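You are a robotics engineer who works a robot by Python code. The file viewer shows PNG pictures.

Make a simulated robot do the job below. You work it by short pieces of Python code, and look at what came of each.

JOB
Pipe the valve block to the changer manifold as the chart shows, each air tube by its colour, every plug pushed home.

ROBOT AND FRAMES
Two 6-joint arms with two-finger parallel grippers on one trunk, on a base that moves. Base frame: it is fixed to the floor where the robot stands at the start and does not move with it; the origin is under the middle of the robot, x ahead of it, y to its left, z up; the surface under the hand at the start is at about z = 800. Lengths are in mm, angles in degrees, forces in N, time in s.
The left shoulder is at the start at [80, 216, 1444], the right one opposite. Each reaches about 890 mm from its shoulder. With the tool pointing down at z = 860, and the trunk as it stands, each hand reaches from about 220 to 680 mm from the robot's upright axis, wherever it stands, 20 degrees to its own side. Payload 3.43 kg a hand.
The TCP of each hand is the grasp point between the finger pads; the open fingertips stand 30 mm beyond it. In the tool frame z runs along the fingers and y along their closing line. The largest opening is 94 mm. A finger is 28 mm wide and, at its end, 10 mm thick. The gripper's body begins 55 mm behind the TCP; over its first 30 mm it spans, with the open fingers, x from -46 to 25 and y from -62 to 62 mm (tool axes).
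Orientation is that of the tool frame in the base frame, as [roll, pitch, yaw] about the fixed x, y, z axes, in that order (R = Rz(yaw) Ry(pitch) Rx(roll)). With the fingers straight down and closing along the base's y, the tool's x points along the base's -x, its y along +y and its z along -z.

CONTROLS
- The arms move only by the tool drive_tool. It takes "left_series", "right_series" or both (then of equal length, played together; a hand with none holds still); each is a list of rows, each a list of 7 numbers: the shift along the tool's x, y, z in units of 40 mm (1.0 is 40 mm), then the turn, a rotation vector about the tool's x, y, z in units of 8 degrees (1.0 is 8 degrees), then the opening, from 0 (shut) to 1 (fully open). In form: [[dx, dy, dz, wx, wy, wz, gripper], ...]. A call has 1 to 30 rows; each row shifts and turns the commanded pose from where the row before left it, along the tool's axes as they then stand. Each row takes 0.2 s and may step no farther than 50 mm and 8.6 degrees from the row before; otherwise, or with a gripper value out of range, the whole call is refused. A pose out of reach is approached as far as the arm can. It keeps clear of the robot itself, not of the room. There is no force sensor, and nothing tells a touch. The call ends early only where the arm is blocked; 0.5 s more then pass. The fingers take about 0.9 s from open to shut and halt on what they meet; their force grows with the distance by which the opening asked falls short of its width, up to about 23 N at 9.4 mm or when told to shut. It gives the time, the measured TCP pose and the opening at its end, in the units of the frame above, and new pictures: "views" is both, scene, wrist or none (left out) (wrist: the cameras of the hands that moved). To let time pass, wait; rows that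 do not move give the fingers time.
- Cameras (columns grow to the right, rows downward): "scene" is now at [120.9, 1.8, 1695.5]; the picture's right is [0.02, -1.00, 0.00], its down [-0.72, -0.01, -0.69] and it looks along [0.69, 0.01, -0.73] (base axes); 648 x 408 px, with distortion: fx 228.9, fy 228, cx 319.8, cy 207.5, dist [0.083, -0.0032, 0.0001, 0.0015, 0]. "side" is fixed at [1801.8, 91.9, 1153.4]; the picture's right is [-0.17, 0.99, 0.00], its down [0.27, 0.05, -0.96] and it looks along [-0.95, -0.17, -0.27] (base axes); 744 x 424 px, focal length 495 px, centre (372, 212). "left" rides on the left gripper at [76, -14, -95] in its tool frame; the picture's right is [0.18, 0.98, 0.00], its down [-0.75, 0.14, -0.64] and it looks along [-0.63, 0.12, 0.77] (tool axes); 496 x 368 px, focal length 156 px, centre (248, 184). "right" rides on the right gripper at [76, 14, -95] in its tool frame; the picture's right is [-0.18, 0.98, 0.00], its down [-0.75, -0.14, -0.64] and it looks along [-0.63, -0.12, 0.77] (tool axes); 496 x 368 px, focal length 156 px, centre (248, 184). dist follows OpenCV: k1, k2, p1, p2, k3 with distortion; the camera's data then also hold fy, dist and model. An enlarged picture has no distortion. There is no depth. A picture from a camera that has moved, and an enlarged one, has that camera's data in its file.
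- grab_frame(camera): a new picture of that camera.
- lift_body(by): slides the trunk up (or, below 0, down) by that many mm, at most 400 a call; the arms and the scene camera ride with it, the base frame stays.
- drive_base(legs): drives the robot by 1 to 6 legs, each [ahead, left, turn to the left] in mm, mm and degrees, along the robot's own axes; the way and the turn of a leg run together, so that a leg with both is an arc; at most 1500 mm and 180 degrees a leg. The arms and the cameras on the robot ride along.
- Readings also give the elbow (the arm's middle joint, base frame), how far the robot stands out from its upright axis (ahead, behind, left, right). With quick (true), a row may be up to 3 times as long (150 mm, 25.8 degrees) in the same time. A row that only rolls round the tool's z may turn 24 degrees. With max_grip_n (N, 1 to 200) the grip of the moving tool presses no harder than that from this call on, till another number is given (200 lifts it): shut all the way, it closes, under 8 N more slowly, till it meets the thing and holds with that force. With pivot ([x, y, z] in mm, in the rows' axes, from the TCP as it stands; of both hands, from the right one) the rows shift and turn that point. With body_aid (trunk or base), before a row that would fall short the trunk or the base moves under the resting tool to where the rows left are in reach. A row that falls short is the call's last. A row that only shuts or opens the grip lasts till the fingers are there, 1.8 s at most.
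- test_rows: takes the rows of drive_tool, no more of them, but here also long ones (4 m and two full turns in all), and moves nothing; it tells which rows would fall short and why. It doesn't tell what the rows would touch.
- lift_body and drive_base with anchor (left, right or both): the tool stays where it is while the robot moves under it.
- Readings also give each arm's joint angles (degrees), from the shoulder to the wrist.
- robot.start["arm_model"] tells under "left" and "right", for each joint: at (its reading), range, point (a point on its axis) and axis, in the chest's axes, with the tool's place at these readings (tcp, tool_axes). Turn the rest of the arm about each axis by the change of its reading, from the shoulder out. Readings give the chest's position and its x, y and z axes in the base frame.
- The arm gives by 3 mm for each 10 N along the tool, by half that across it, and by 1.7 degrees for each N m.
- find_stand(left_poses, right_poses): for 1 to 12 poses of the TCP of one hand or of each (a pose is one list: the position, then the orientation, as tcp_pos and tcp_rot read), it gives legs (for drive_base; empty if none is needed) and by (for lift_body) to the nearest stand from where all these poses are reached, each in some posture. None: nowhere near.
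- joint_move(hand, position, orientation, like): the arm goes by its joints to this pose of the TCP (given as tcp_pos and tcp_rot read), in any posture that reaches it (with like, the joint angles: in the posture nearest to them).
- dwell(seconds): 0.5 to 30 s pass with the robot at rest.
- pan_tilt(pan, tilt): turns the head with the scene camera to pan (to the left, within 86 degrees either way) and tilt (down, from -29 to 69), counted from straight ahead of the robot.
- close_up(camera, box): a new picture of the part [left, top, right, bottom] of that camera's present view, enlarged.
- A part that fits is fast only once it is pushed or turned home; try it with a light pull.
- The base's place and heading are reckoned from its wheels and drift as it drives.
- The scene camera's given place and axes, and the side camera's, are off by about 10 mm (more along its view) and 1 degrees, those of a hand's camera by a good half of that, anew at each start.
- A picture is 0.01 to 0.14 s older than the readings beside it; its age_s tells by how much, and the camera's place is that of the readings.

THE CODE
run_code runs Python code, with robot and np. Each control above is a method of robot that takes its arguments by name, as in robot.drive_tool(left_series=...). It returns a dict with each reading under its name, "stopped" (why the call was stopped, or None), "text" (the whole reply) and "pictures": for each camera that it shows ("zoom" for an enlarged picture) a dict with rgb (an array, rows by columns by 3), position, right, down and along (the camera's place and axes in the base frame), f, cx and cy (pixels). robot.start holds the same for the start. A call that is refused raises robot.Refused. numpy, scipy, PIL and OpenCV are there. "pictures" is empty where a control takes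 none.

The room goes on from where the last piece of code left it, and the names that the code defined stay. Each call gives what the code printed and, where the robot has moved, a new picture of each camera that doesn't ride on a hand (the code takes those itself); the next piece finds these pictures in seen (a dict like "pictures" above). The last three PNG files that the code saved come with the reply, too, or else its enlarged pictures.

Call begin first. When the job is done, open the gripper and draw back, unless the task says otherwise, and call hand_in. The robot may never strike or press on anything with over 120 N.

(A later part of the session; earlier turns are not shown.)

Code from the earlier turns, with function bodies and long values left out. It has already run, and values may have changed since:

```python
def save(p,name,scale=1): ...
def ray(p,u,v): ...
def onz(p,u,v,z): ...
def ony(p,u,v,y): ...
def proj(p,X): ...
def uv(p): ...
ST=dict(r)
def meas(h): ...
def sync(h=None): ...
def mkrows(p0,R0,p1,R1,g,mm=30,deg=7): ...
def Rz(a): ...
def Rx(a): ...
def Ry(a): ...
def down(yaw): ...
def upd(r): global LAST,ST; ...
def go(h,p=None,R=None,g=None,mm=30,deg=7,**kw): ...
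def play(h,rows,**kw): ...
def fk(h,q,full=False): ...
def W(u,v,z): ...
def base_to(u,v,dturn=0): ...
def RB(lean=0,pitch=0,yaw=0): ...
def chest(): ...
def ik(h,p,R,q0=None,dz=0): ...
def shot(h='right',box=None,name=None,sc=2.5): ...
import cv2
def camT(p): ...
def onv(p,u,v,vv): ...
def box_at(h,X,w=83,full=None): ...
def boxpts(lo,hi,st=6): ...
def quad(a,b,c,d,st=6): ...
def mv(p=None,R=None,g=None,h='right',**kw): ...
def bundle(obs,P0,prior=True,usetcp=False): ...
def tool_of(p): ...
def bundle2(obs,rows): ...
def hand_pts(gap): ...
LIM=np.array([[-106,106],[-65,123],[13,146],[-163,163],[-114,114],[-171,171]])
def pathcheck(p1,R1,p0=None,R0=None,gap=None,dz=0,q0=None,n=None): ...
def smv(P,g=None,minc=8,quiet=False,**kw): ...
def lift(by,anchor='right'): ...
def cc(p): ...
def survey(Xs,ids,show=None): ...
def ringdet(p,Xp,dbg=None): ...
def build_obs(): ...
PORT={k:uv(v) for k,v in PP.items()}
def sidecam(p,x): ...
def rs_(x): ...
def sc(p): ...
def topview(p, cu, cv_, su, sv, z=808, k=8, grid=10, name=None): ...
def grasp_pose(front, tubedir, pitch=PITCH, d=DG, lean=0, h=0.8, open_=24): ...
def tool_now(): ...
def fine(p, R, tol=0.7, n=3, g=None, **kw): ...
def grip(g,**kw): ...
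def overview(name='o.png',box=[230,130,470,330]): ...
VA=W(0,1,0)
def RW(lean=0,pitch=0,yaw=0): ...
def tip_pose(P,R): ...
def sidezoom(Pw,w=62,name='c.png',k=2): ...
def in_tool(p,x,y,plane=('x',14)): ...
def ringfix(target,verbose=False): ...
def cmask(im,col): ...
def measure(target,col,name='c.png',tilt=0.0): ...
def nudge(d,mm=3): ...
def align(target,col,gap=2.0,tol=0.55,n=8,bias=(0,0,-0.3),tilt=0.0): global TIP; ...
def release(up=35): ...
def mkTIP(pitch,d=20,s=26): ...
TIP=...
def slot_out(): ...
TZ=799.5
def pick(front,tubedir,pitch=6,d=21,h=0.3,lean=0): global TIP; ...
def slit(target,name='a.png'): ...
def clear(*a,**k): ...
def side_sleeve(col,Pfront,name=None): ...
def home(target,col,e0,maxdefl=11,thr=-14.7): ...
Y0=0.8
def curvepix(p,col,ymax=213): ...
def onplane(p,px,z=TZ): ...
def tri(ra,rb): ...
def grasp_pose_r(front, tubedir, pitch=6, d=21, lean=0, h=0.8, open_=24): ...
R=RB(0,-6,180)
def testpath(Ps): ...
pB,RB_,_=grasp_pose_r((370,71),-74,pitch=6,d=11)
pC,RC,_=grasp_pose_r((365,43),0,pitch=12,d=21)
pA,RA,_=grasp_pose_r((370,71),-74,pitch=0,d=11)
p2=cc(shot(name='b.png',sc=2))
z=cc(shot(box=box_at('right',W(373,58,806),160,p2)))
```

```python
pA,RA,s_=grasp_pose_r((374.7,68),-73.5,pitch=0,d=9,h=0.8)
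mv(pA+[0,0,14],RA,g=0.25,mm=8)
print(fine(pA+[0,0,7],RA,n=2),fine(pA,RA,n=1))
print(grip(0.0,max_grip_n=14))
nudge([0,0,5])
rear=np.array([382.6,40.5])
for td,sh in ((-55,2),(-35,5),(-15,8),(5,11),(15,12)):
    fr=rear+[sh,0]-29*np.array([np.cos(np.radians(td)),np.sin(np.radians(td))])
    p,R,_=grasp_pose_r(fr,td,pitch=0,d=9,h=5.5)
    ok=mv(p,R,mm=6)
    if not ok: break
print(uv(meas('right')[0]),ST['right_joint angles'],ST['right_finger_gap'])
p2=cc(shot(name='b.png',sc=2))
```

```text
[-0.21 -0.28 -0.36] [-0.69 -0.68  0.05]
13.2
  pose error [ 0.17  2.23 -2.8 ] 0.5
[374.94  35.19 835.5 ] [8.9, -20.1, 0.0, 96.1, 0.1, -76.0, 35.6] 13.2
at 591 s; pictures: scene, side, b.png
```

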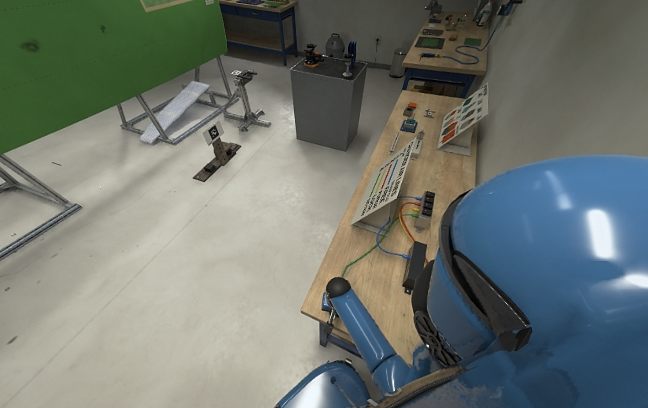

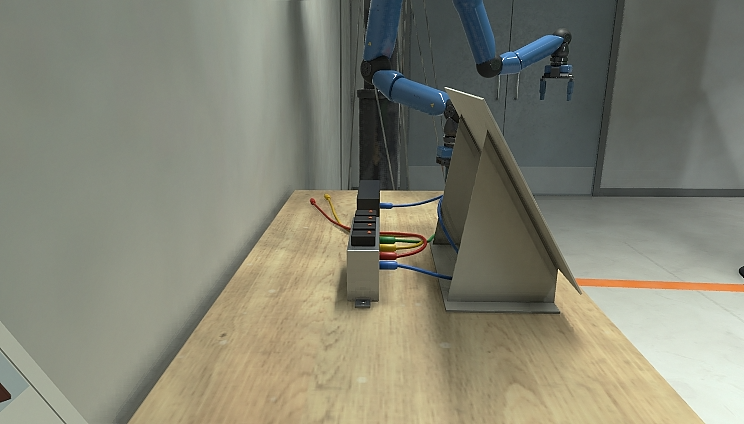

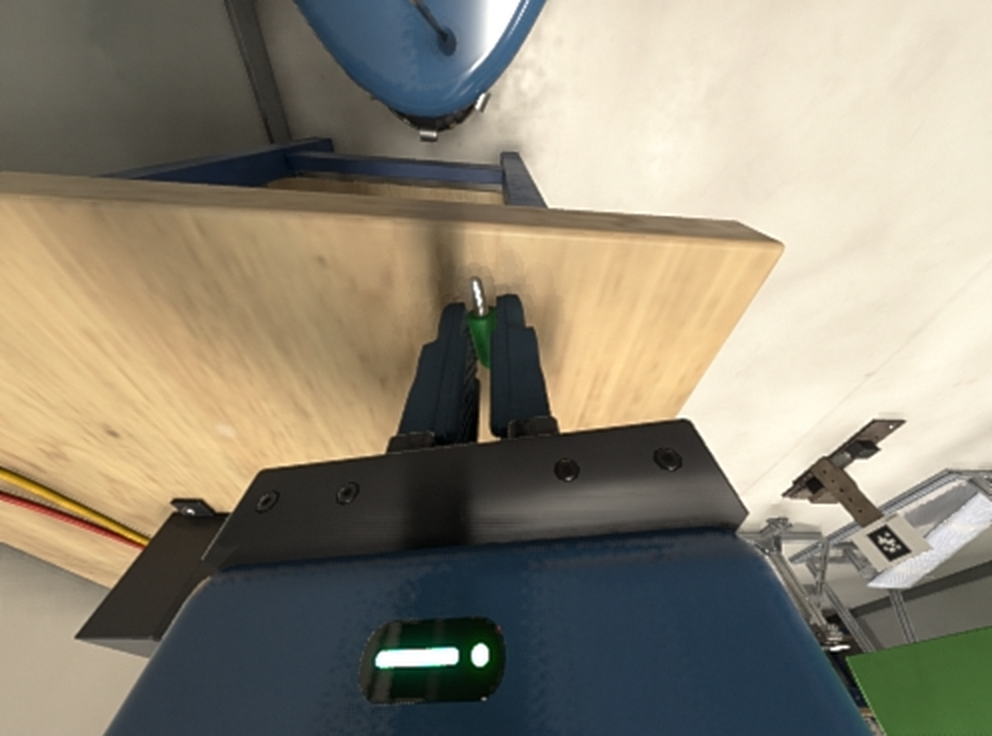

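```python
fr=rear+[12,0]-29*np.array([np.cos(np.radians(15)),np.sin(np.radians(15))])
p,R,_=grasp_pose_r(fr,15,pitch=0,d=9,h=0.8)
print(fr,fine(p,R,n=2))
print(grip(0.19,max_grip_n=200))
p2=cc(shot())
z=cc(shot(box=box_at('right',W(*fr,806),160,p2)))
topview(z,372,35,90,90,z=806.3,k=10,grid=10,name='t.png');
```

```text
[366.59  32.99] [ 0.75 -0.    0.91]
17.9
at 593 s; pictures: scene, side, t.png
```

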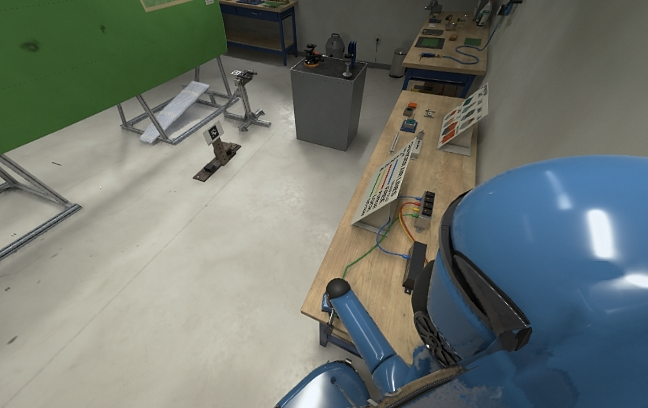

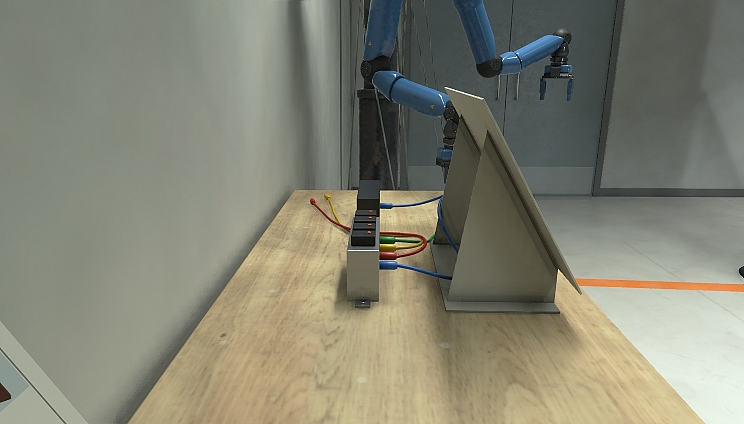

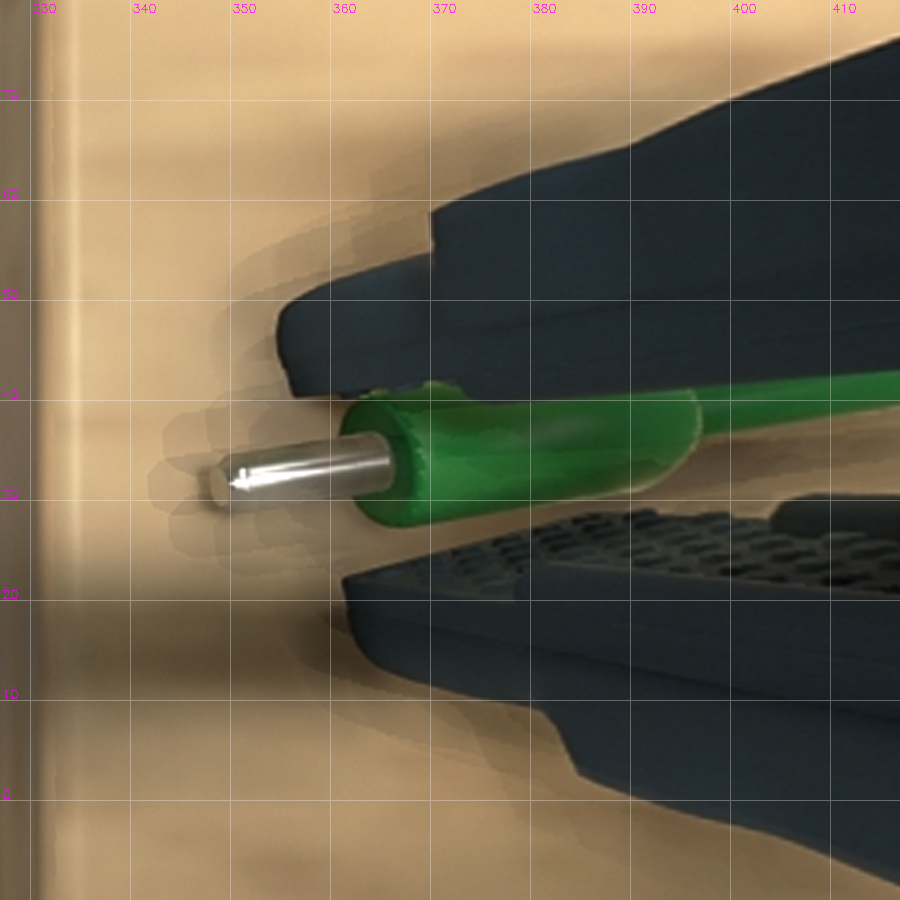

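```python
def pick_r(front,tubedir,pitch=6,d=21,h=0.3,lean=0):
    global TIP
    p,R,s_=grasp_pose_r(front,tubedir,pitch=pitch,d=d,h=h,lean=lean)
    e1=fine(p+[0,0,6],R,n=2);e2=fine(p,R,n=1)
    if e2[2]>0.8: nudge([0,0,-e2[2]]);e2=uv(tool_now()[0]-p)
    g=grip(0.0);print('pick err',e2,'gap',g)
    TIP=mkTIP(pitch,d+e2[0]*np.cos(np.radians(tubedir))+e2[1]*np.sin(np.radians(tubedir)),s_+e2[2])*[-1,1,1]
    return g
print(grip(0.26));nudge([0,0,5])
p,R,s_=grasp_pose_r((365,34),9,pitch=6,d=21,h=0.3)
mv(p+[0,0,7],R,mm=5)
p2=cc(shot())
z=cc(shot(box=box_at('right',W(365,34,806),160,p2)))
topview(z,372,35,90,90,z=806.3,k=10,grid=10,name='t.png');
```

```text
25.3
at 596 s; pictures: scene, side, t.png
```

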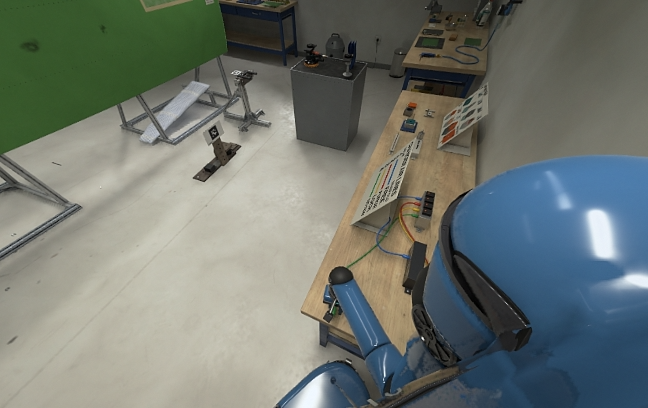

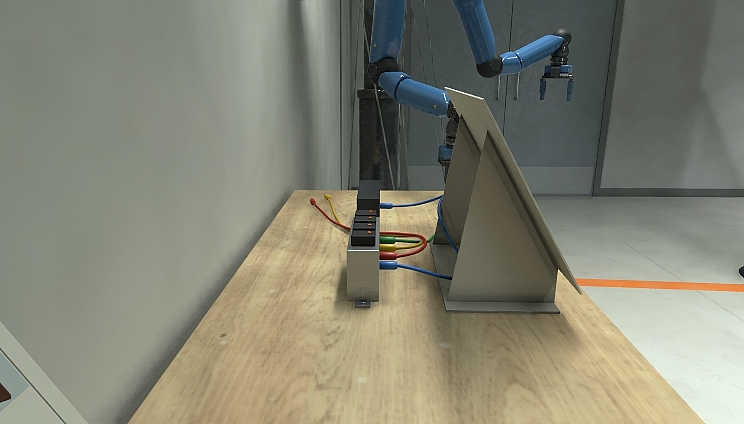

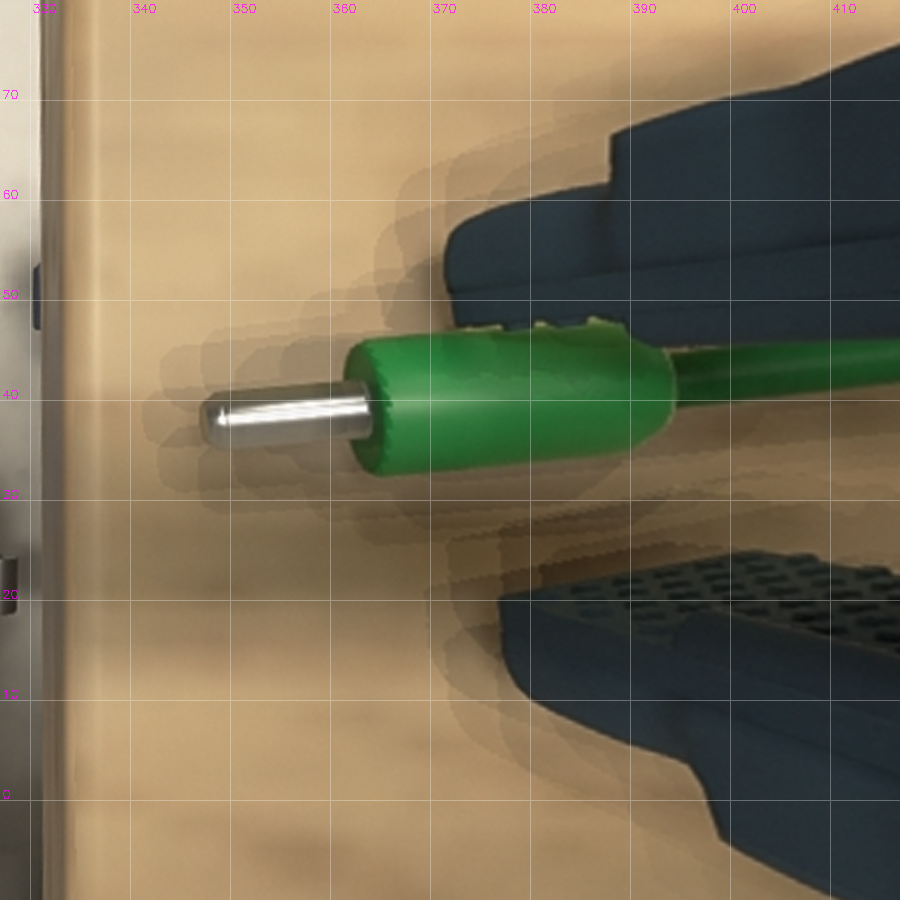

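```python
g=pick_r((363.3,37.5),5,pitch=6,d=21)
nudge([4,0,35],mm=8)
p2=cc(shot());pt,Rt=meas('right')
z=cc(shot(box=box_at('right',pt+Rt@TIP*0.7,83,p2)))
im=cv2.resize(z['rgb'],None,fx=2,fy=2,interpolation=cv2.INTER_CUBIC)
ax_=Rt@np.array([np.cos(np.radians(6)),0,np.sin(np.radians(6))])
for t_ in (0,-16): cv2.drawMarker(im,tuple(int(x*2) for x in proj(z,z['tool'][0]+z['tool'][1]@TIP+t_*ax_)),(255,0,255),cv2.MARKER_CROSS,30,1)
save(im,'a.png');print(TIP)
```

```text
pick err [1.93 0.15 0.65] gap 12.5
[38.72  0.   29.66]
at 600 s; pictures: scene, side, a.png
```

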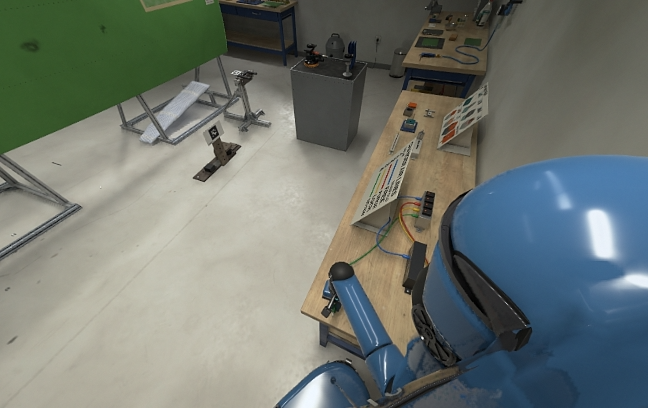

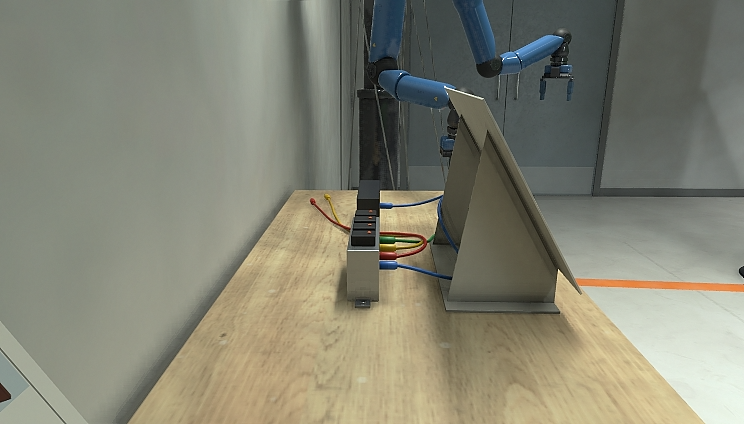

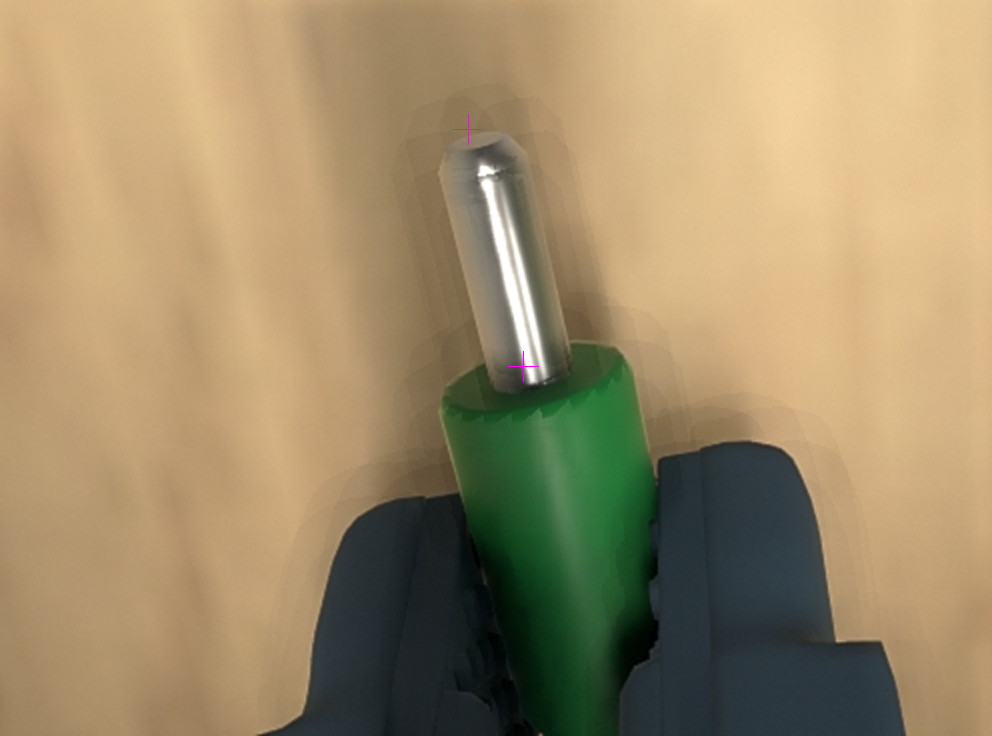

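```python
for P in [(430,20,870,0,-6,115),(480,-25,875,0,-6,145),(545,-70,878,0,-6,168)]:
    smv(P,mm=12)
overview('o.png',[290,195,450,335])
smv((600,-100,877,0,-6,178),mm=10)
p2=cc(shot(name='b.png',sc=2))
```

```text
[427.77  20.13 870.5 ] {'chart': 250, 'man': 194, 'valve': 455, 'table': 36, 'wall': 220} [21.8, -14.2, 0.0, 98.0, 1.1, -89.8, 12.2]
[480.11 -23.9  875.9 ] {'chart': 199, 'man': 134, 'valve': 393, 'table': 41, 'wall': 233} [33.6, -11.3, 0.0, 96.5, -3.0, -90.3, -29.2]
[546.17 -69.51 878.1 ] {'chart': 147, 'man': 90, 'valve': 323, 'table': 46, 'wall': 250} [45.0, -5.2, 0.0, 91.3, -5.2, -88.6, -63.8]
[ 600.42 -101.08  876.4 ] {'chart': 102, 'man': 60, 'valve': 261, 'table': 46, 'wall': 251} [51.5, 1.8, 0.0, 83.3, -6.0, -86.0, -80.1]
at 607 s; pictures: scene, side, o.png, b.png
```

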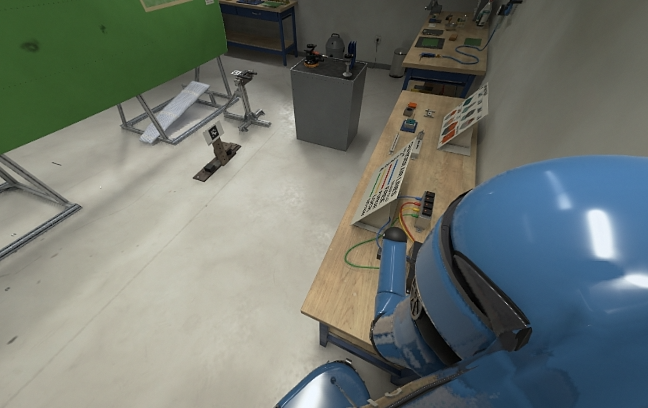

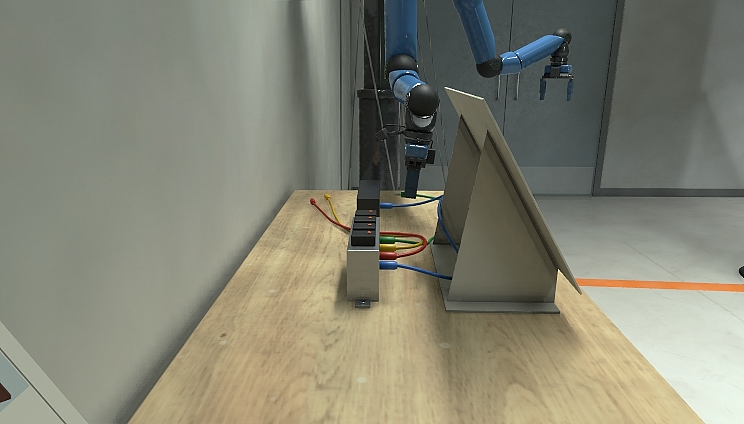

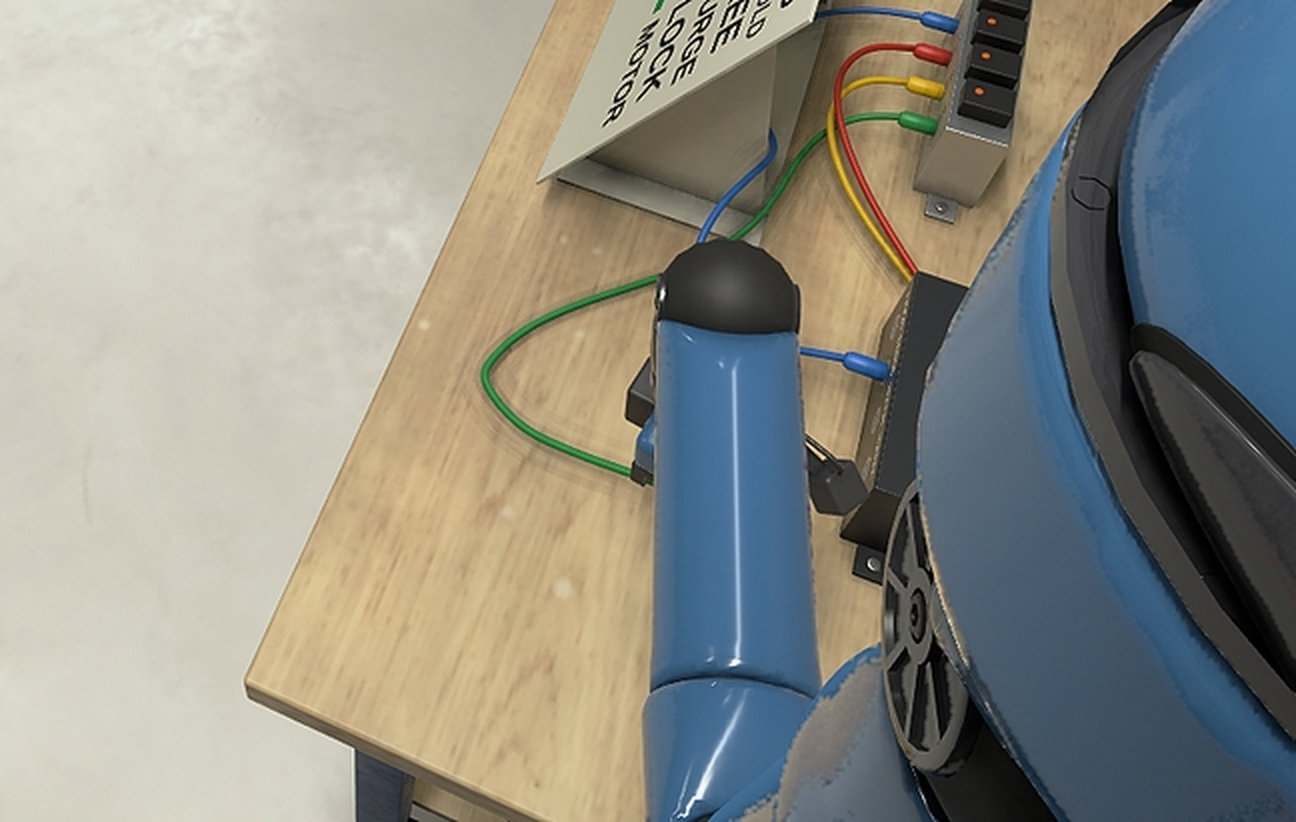

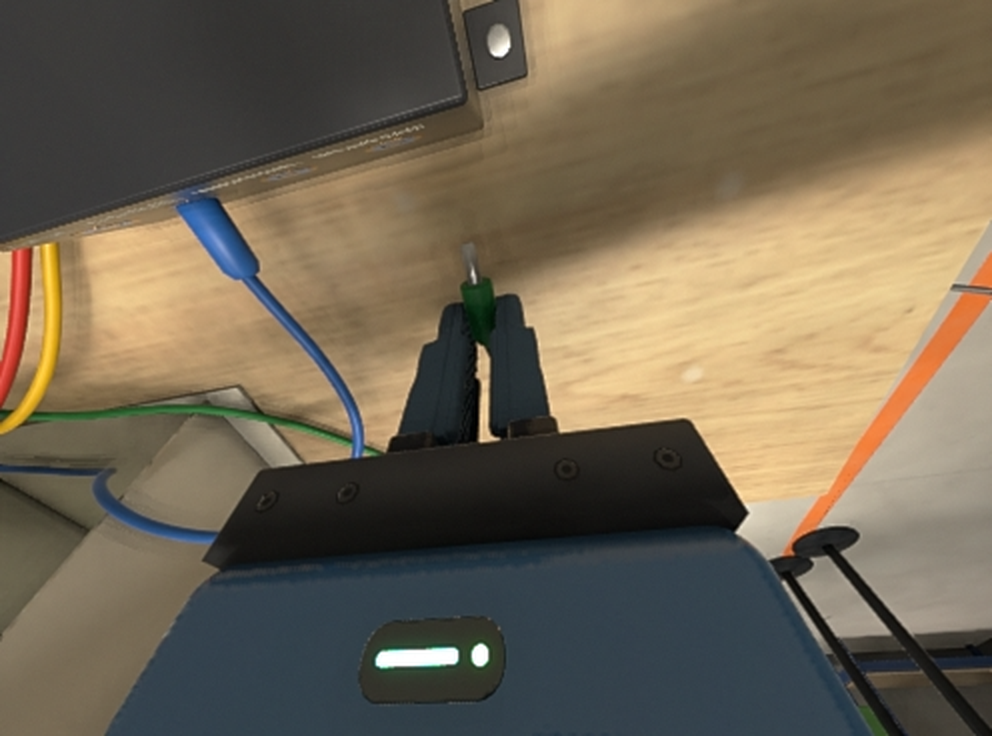

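```python
def sleeve_u(pic,col,u0,v0,v1,z=849.9):
    k=10;im=topview(pic,u0,(v0+v1)/2,30,v1-v0,z=z,k=k,grid=1000)
    m=cmask(im,col);n,lab,st,_=cv2.connectedComponentsWithStats(m.astype(np.uint8))
    m=lab==1+np.argmax(st[1:,4]);rows=[np.nonzero(r)[0] for r in m if r.sum()>80]
    lo=np.median([r[0] for r in rows])/k;hi=(np.median([r[-1] for r in rows])+1)/k
    return u0-15+(lo+hi)/2,hi-lo
R=RB(0,-6,180);p=tip_pose(PORT['m1']+[0,22,0],R);smv((*uv(p),R),mm=8)
z=cc(shot(box=[60,40,310,225]))
topview(z,670,-150,90,70,z=849.9,k=12,grid=10,name='t.png')
print(sleeve_u(z,'blue',695,-168,-158),sleeve_u(z,'green',655,-138,-133))
pt,Rt=meas('right');front=pt+Rt@TIP+16*VA
print(uv(front),side_sleeve('green',front,'c.png')[1:])
```

```text
[ 655.18 -112.09  875.9 ] {'chart': 58, 'man': 47, 'valve': 205, 'table': 45, 'wall': 238} [54.2, 10.9, 0.0, 71.8, -6.0, -83.4, -84.6]
(np.float64(694.65), np.float64(13.499999999999998)) (np.float64(655.1), np.float64(13.599999999999998))
[ 655.3  -137.7   850.45] (array([350.36, 223.34]), np.float64(13.663388045471287))
at 609 s; pictures: scene, side, t.png, c.png
```

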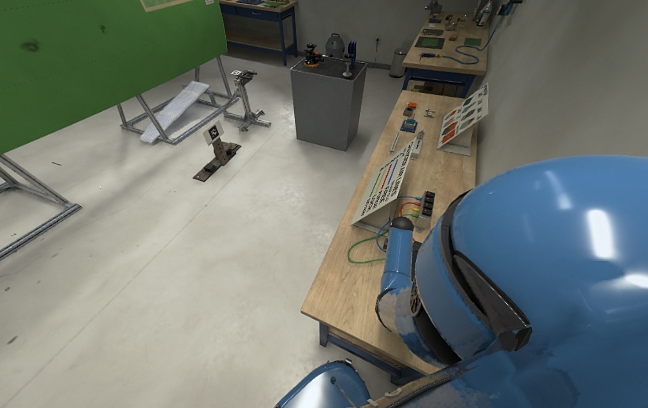

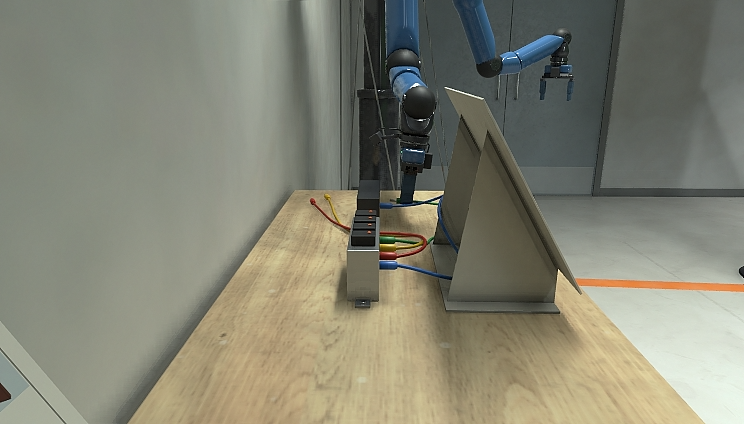

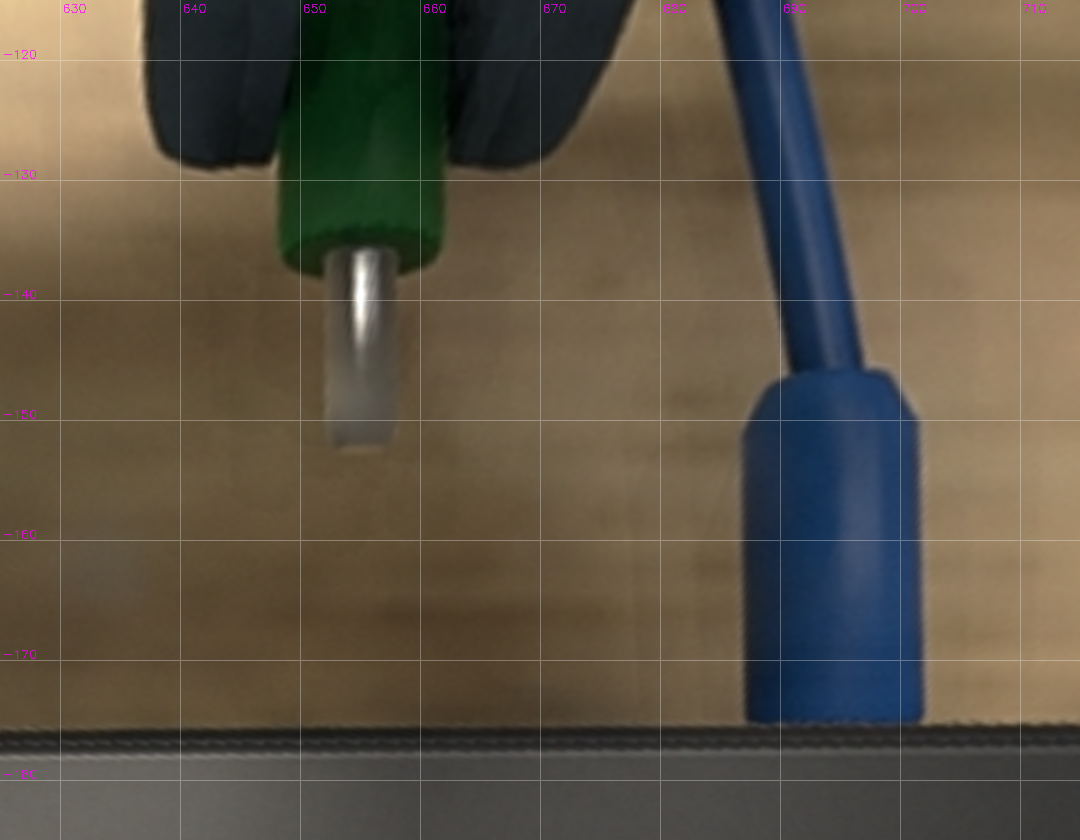

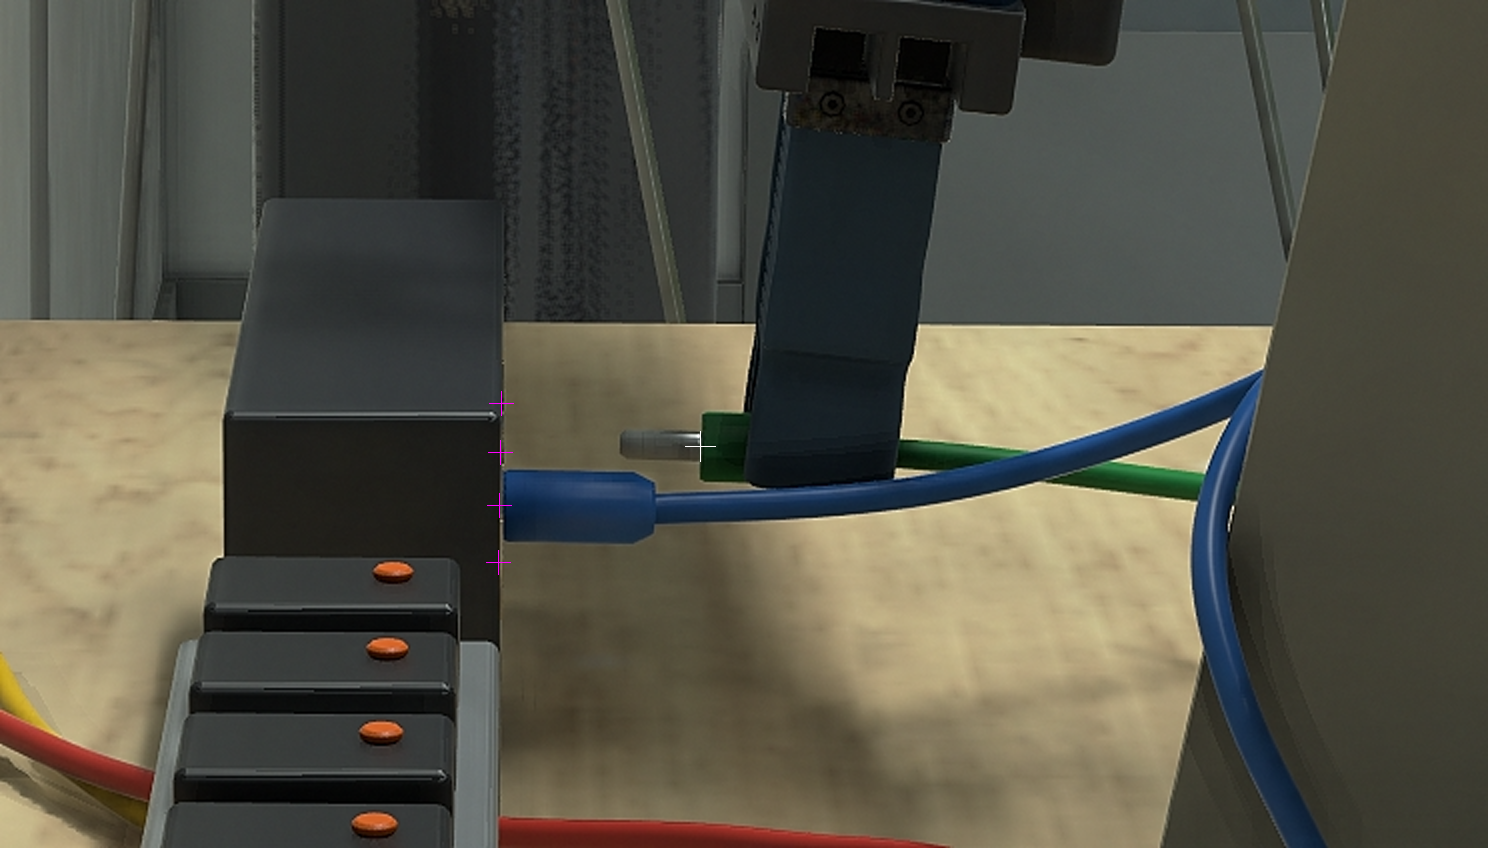

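```python
def side_top(col,Pfront,name=None,r=6.83):
    z=sidezoom(Pfront+W(0,10,5),124,None);q=proj(z,Pfront);k=z['f']/((Pfront-z['position'])@z['along'])
    m=cmask(z['rgb'],col).astype(np.uint8)
    x0,x1,y0,y1=[int(t) for t in(q[0]-6*k,q[0]+9*k,q[1]-11*k,q[1]+11*k)];y0=max(y0,0)
    sub=m[y0:y1,x0:x1];n,lab,st,_=cv2.connectedComponentsWithStats(sub)
    sub=lab==1+np.argmax(st[1:,4]);colsum=sub.sum(0);xf=np.argmax(colsum>7.5*k)
    sel=slice(xf+2,xf+max(5,int(2.3*k)));rows=sub[:,sel].mean(1)
    i=np.argmax(rows>0.9);yt=i-rows[max(i-3,0):i].sum();yc=yt+r*k;hgt=rows.sum()/k
    band=sub[int(yc-5.5*k):int(yc+1.5*k),max(xf-4,0):xf+4];xe=xf+4-band.mean(0).sum()
    pix=np.array([x0+xe,y0+yc])
    if name:
        im=cv2.resize(z['rgb'],None,fx=2,fy=2,interpolation=cv2.INTER_CUBIC);cv2.drawMarker(im,tuple(int(t*2) for t in pix),(255,255,255),cv2.MARKER_CROSS,30,1)
        for key,P in PORT.items(): cv2.drawMarker(im,tuple(int(t*2) for t in proj(z,W(*P))),(255,0,255),cv2.MARKER_CROSS,24,1)
        save(im,name)
    return z,pix,hgt
measure_n=measure
REF=('m2','blue')
def measure_r(target,col,name='c.png',tilt=0.0):
    z=cc(shot(box=[60,40,310,225]) if REF[0]>target else shot(box=[190,20,440,205]));pt,Rt=z['tool']
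    ub,wb=sleeve_u(z,REF[1],PORT[REF[0]][0],-159,-153)
    ey=-(PORT[REF[0]][0]-ub)   # along tool y (= -u)
    front=pt+Rt@TIP+16*VA
    zz,pix,hgt=side_top(col,front,name)
    o,d=ray(zz,*pix);n=Rt[:,1];F=o+d*(((pt+n*(Y0+ey))-o)@n)/(d@n)
    tip=F-16*VA+np.array([0,0,16*np.sin(np.radians(tilt))]);err=uv(tip)-PORT[target]
    print('tip-port',err,'ref',round(ub,2),round(wb,1),'dia',round(hgt,1),'tip in tool',Rt.T@(tip-pt),'tool',uv(pt))
    return err,Rt.T@(tip-pt)
measure=measure_r
e,t=measure('m1','green',tilt=1);TIP=np.array([t[0],0,t[2]])
nudge([0,-14,0])
print(align('m1','green',gap=2.3,bias=np.array([0,0,0.3]),tilt=1))
z=cc(shot(box=[60,40,310,225]))
topview(z,670,-150,90,70,z=849.9,k=12,grid=10,name='t.png')
print(sleeve_u(z,'blue',695,-159,-153),sleeve_u(z,'green',655,-159,-155))
```

```text
tip-port [ 0.1  23.52  2.  ] ref 694.58 13.2 dia 13.5 tip in tool [39.34  0.47 28.2 ] tool [ 655.61 -111.8   875.81]
tip-port [-0.14  9.89  1.49] ref 693.88 13.2 dia 17.8 tip in tool [39.23 -0.23 27.65] tool [ 654.66 -125.6   874.77]
tip-port [ 1.19 -4.96 -9.84] ref 693.68 13.4 dia 8.3 tip in tool [44.17 -0.41 37.45] tool [ 655.77 -134.5   872.65]
tip-port [ -1.12  -3.75 -10.43] ref 693.38 13.0 dia 6.0 tip in tool [49.03 -0.72 49.7 ] tool [ 653.22 -127.12  883.67]
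tip-port [  0.05  -3.31 -10.06] ref 693.98 13.2 dia 7.9 tip in tool [54.18 -0.11 60.25] tool [ 654.95 -120.44  893.98]
tip-port [ 0.91 -4.56 -9.9 ] ref 692.98 13.0 dia 7.1 tip in tool [59.23 -1.12 71.14] tool [ 654.79 -115.49  904.41]
tip-port [ -0.32  -2.92 -10.15] ref 692.93 13.1 dia 7.5 tip in tool [64.12 -1.19 81.6 ] tool [ 653.6  -107.96  914.14]
tip-port [ 0.67 -5.75 -9.98] ref 693.08 12.8 dia 8.3 tip in tool [69.32 -1.02 91.51] tool [ 654.65 -104.55  923.58]
tip-port [ -0.37  -4.49 -10.33] ref 693.78 13.0 dia 5.0 tip in tool [ 74.1   -0.34 104.78] tool [654.47 -97.12 935.91]
False
Traceback (most recent call last):
  File "code118", line 34, in <module>
    print(sleeve_u(z,'blue',695,-159,-153),sleeve_u(z,'green',655,-159,-155))
                                           ~~~~~~~~^^^^^^^^^^^^^^^^^^^^^^^^^
  File "code117", line 4, in sleeve_u
    m=lab==1+np.argmax(st[1:,4]);rows=[np.nonzero(r)[0] for r in m if r.sum()>80]
             ~~~~~~~~~^^^^^^^^^^
ValueError: attempt to get argmax of an empty sequence
at 621 s; pictures: scene, side, c.png, t.png
```

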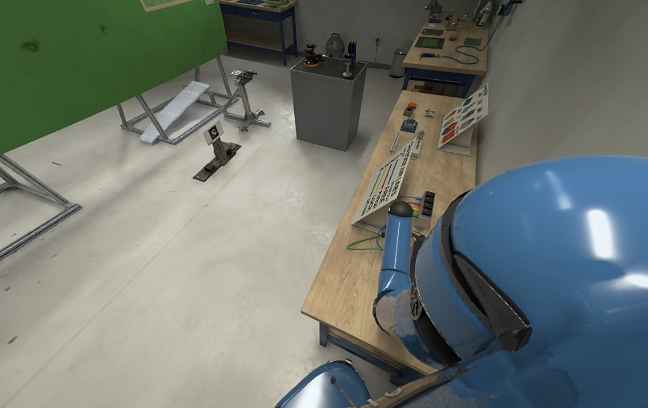

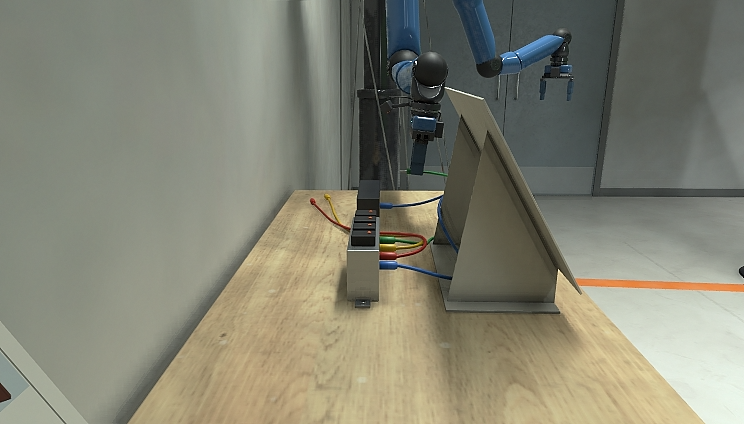

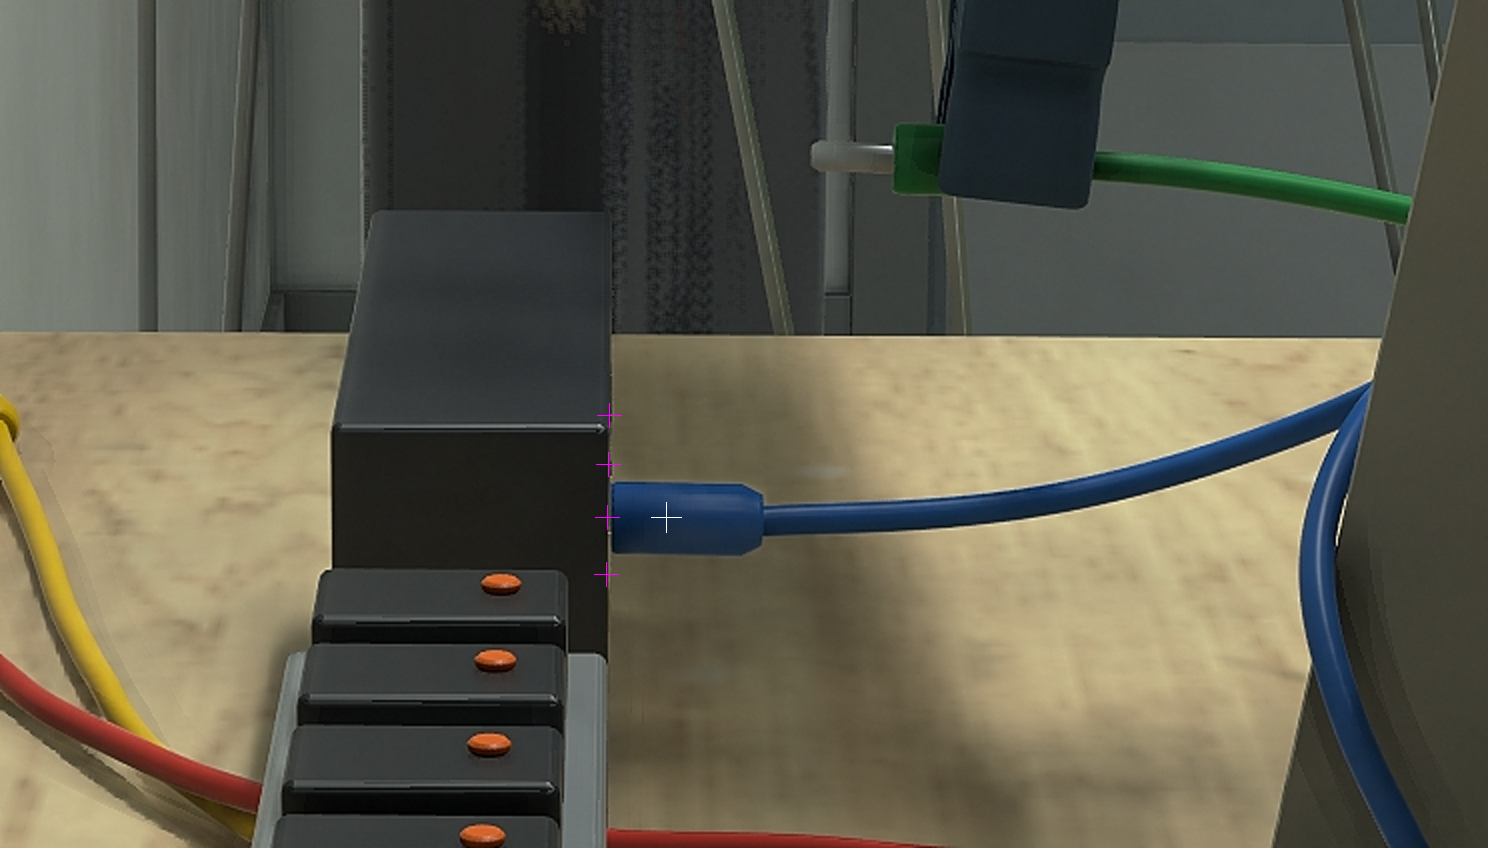

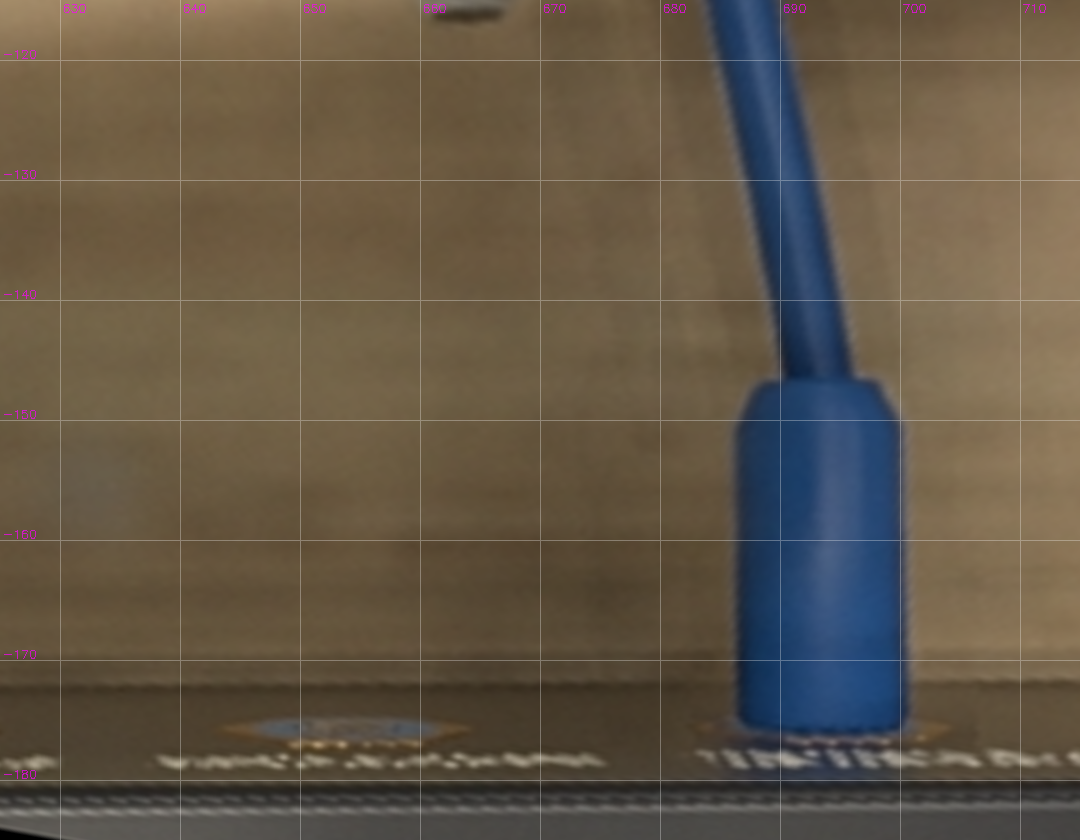

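```python
_cmask=cmask
def cmask(im,col):
    m=_cmask(im,col);f=im.astype(float)
    if col=='green': m=m&(f[...,1]>f[...,2]*1.15)
    if col=='blue': m=m&(f[...,2]>f[...,1]*1.1)
    return m
def align(target,col,gap=2.0,tol=0.55,n=8,bias=(0,0,-0.3),tilt=0.0):
    global TIP
    for i in range(n):
        e,t=measure(target,col,tilt=tilt)
        if np.hypot(t[0]-TIP[0],t[2]-TIP[2])>4.5: raise RuntimeError('implausible tip')
        TIP=np.array([t[0],0,t[2]]);d=np.array([0,gap,0])+bias-e
        if np.hypot(d[0],d[2])<tol and abs(d[1])<1.0: return True
        if np.abs(d).max()>12: raise RuntimeError('far off')
        if np.hypot(d[0],d[2])>1.5 and e[1]>gap: d[1]*=0.6
        nudge(d)
    return False
TIP=np.array([39.3,0,28.0])
R=RB(0,-6,180);p=tip_pose(PORT['m1']+[0,16,0],R);smv((*uv(p),R),mm=8)
nudge([0,-7,0])
e,t=measure('m1','green',tilt=1)
z=cc(shot(box=[60,40,310,225]))
topview(z,670,-150,90,70,z=849.9,k=12,grid=10,name='t.png')
print(sleeve_u(z,'blue',695,-159,-153),sleeve_u(z,'green',655,-151,-147))
```

```text
[ 655.45 -118.91  873.9 ] {'chart': 47, 'man': 41, 'valve': 204, 'table': 43, 'wall': 232} [55.1, 10.7, 0.0, 71.6, -5.9, -82.6, -84.9]
tip-port [ 1.   11.1   0.57] ref 694.33 13.3 dia 11.0 tip in tool [38.78  0.07 27.23] tool [ 656.34 -124.97  873.61]
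(np.float64(694.35), np.float64(13.3)) (np.float64(655.5), np.float64(13.399999999999999))
at 625 s; pictures: scene, side, c.png, t.png
```

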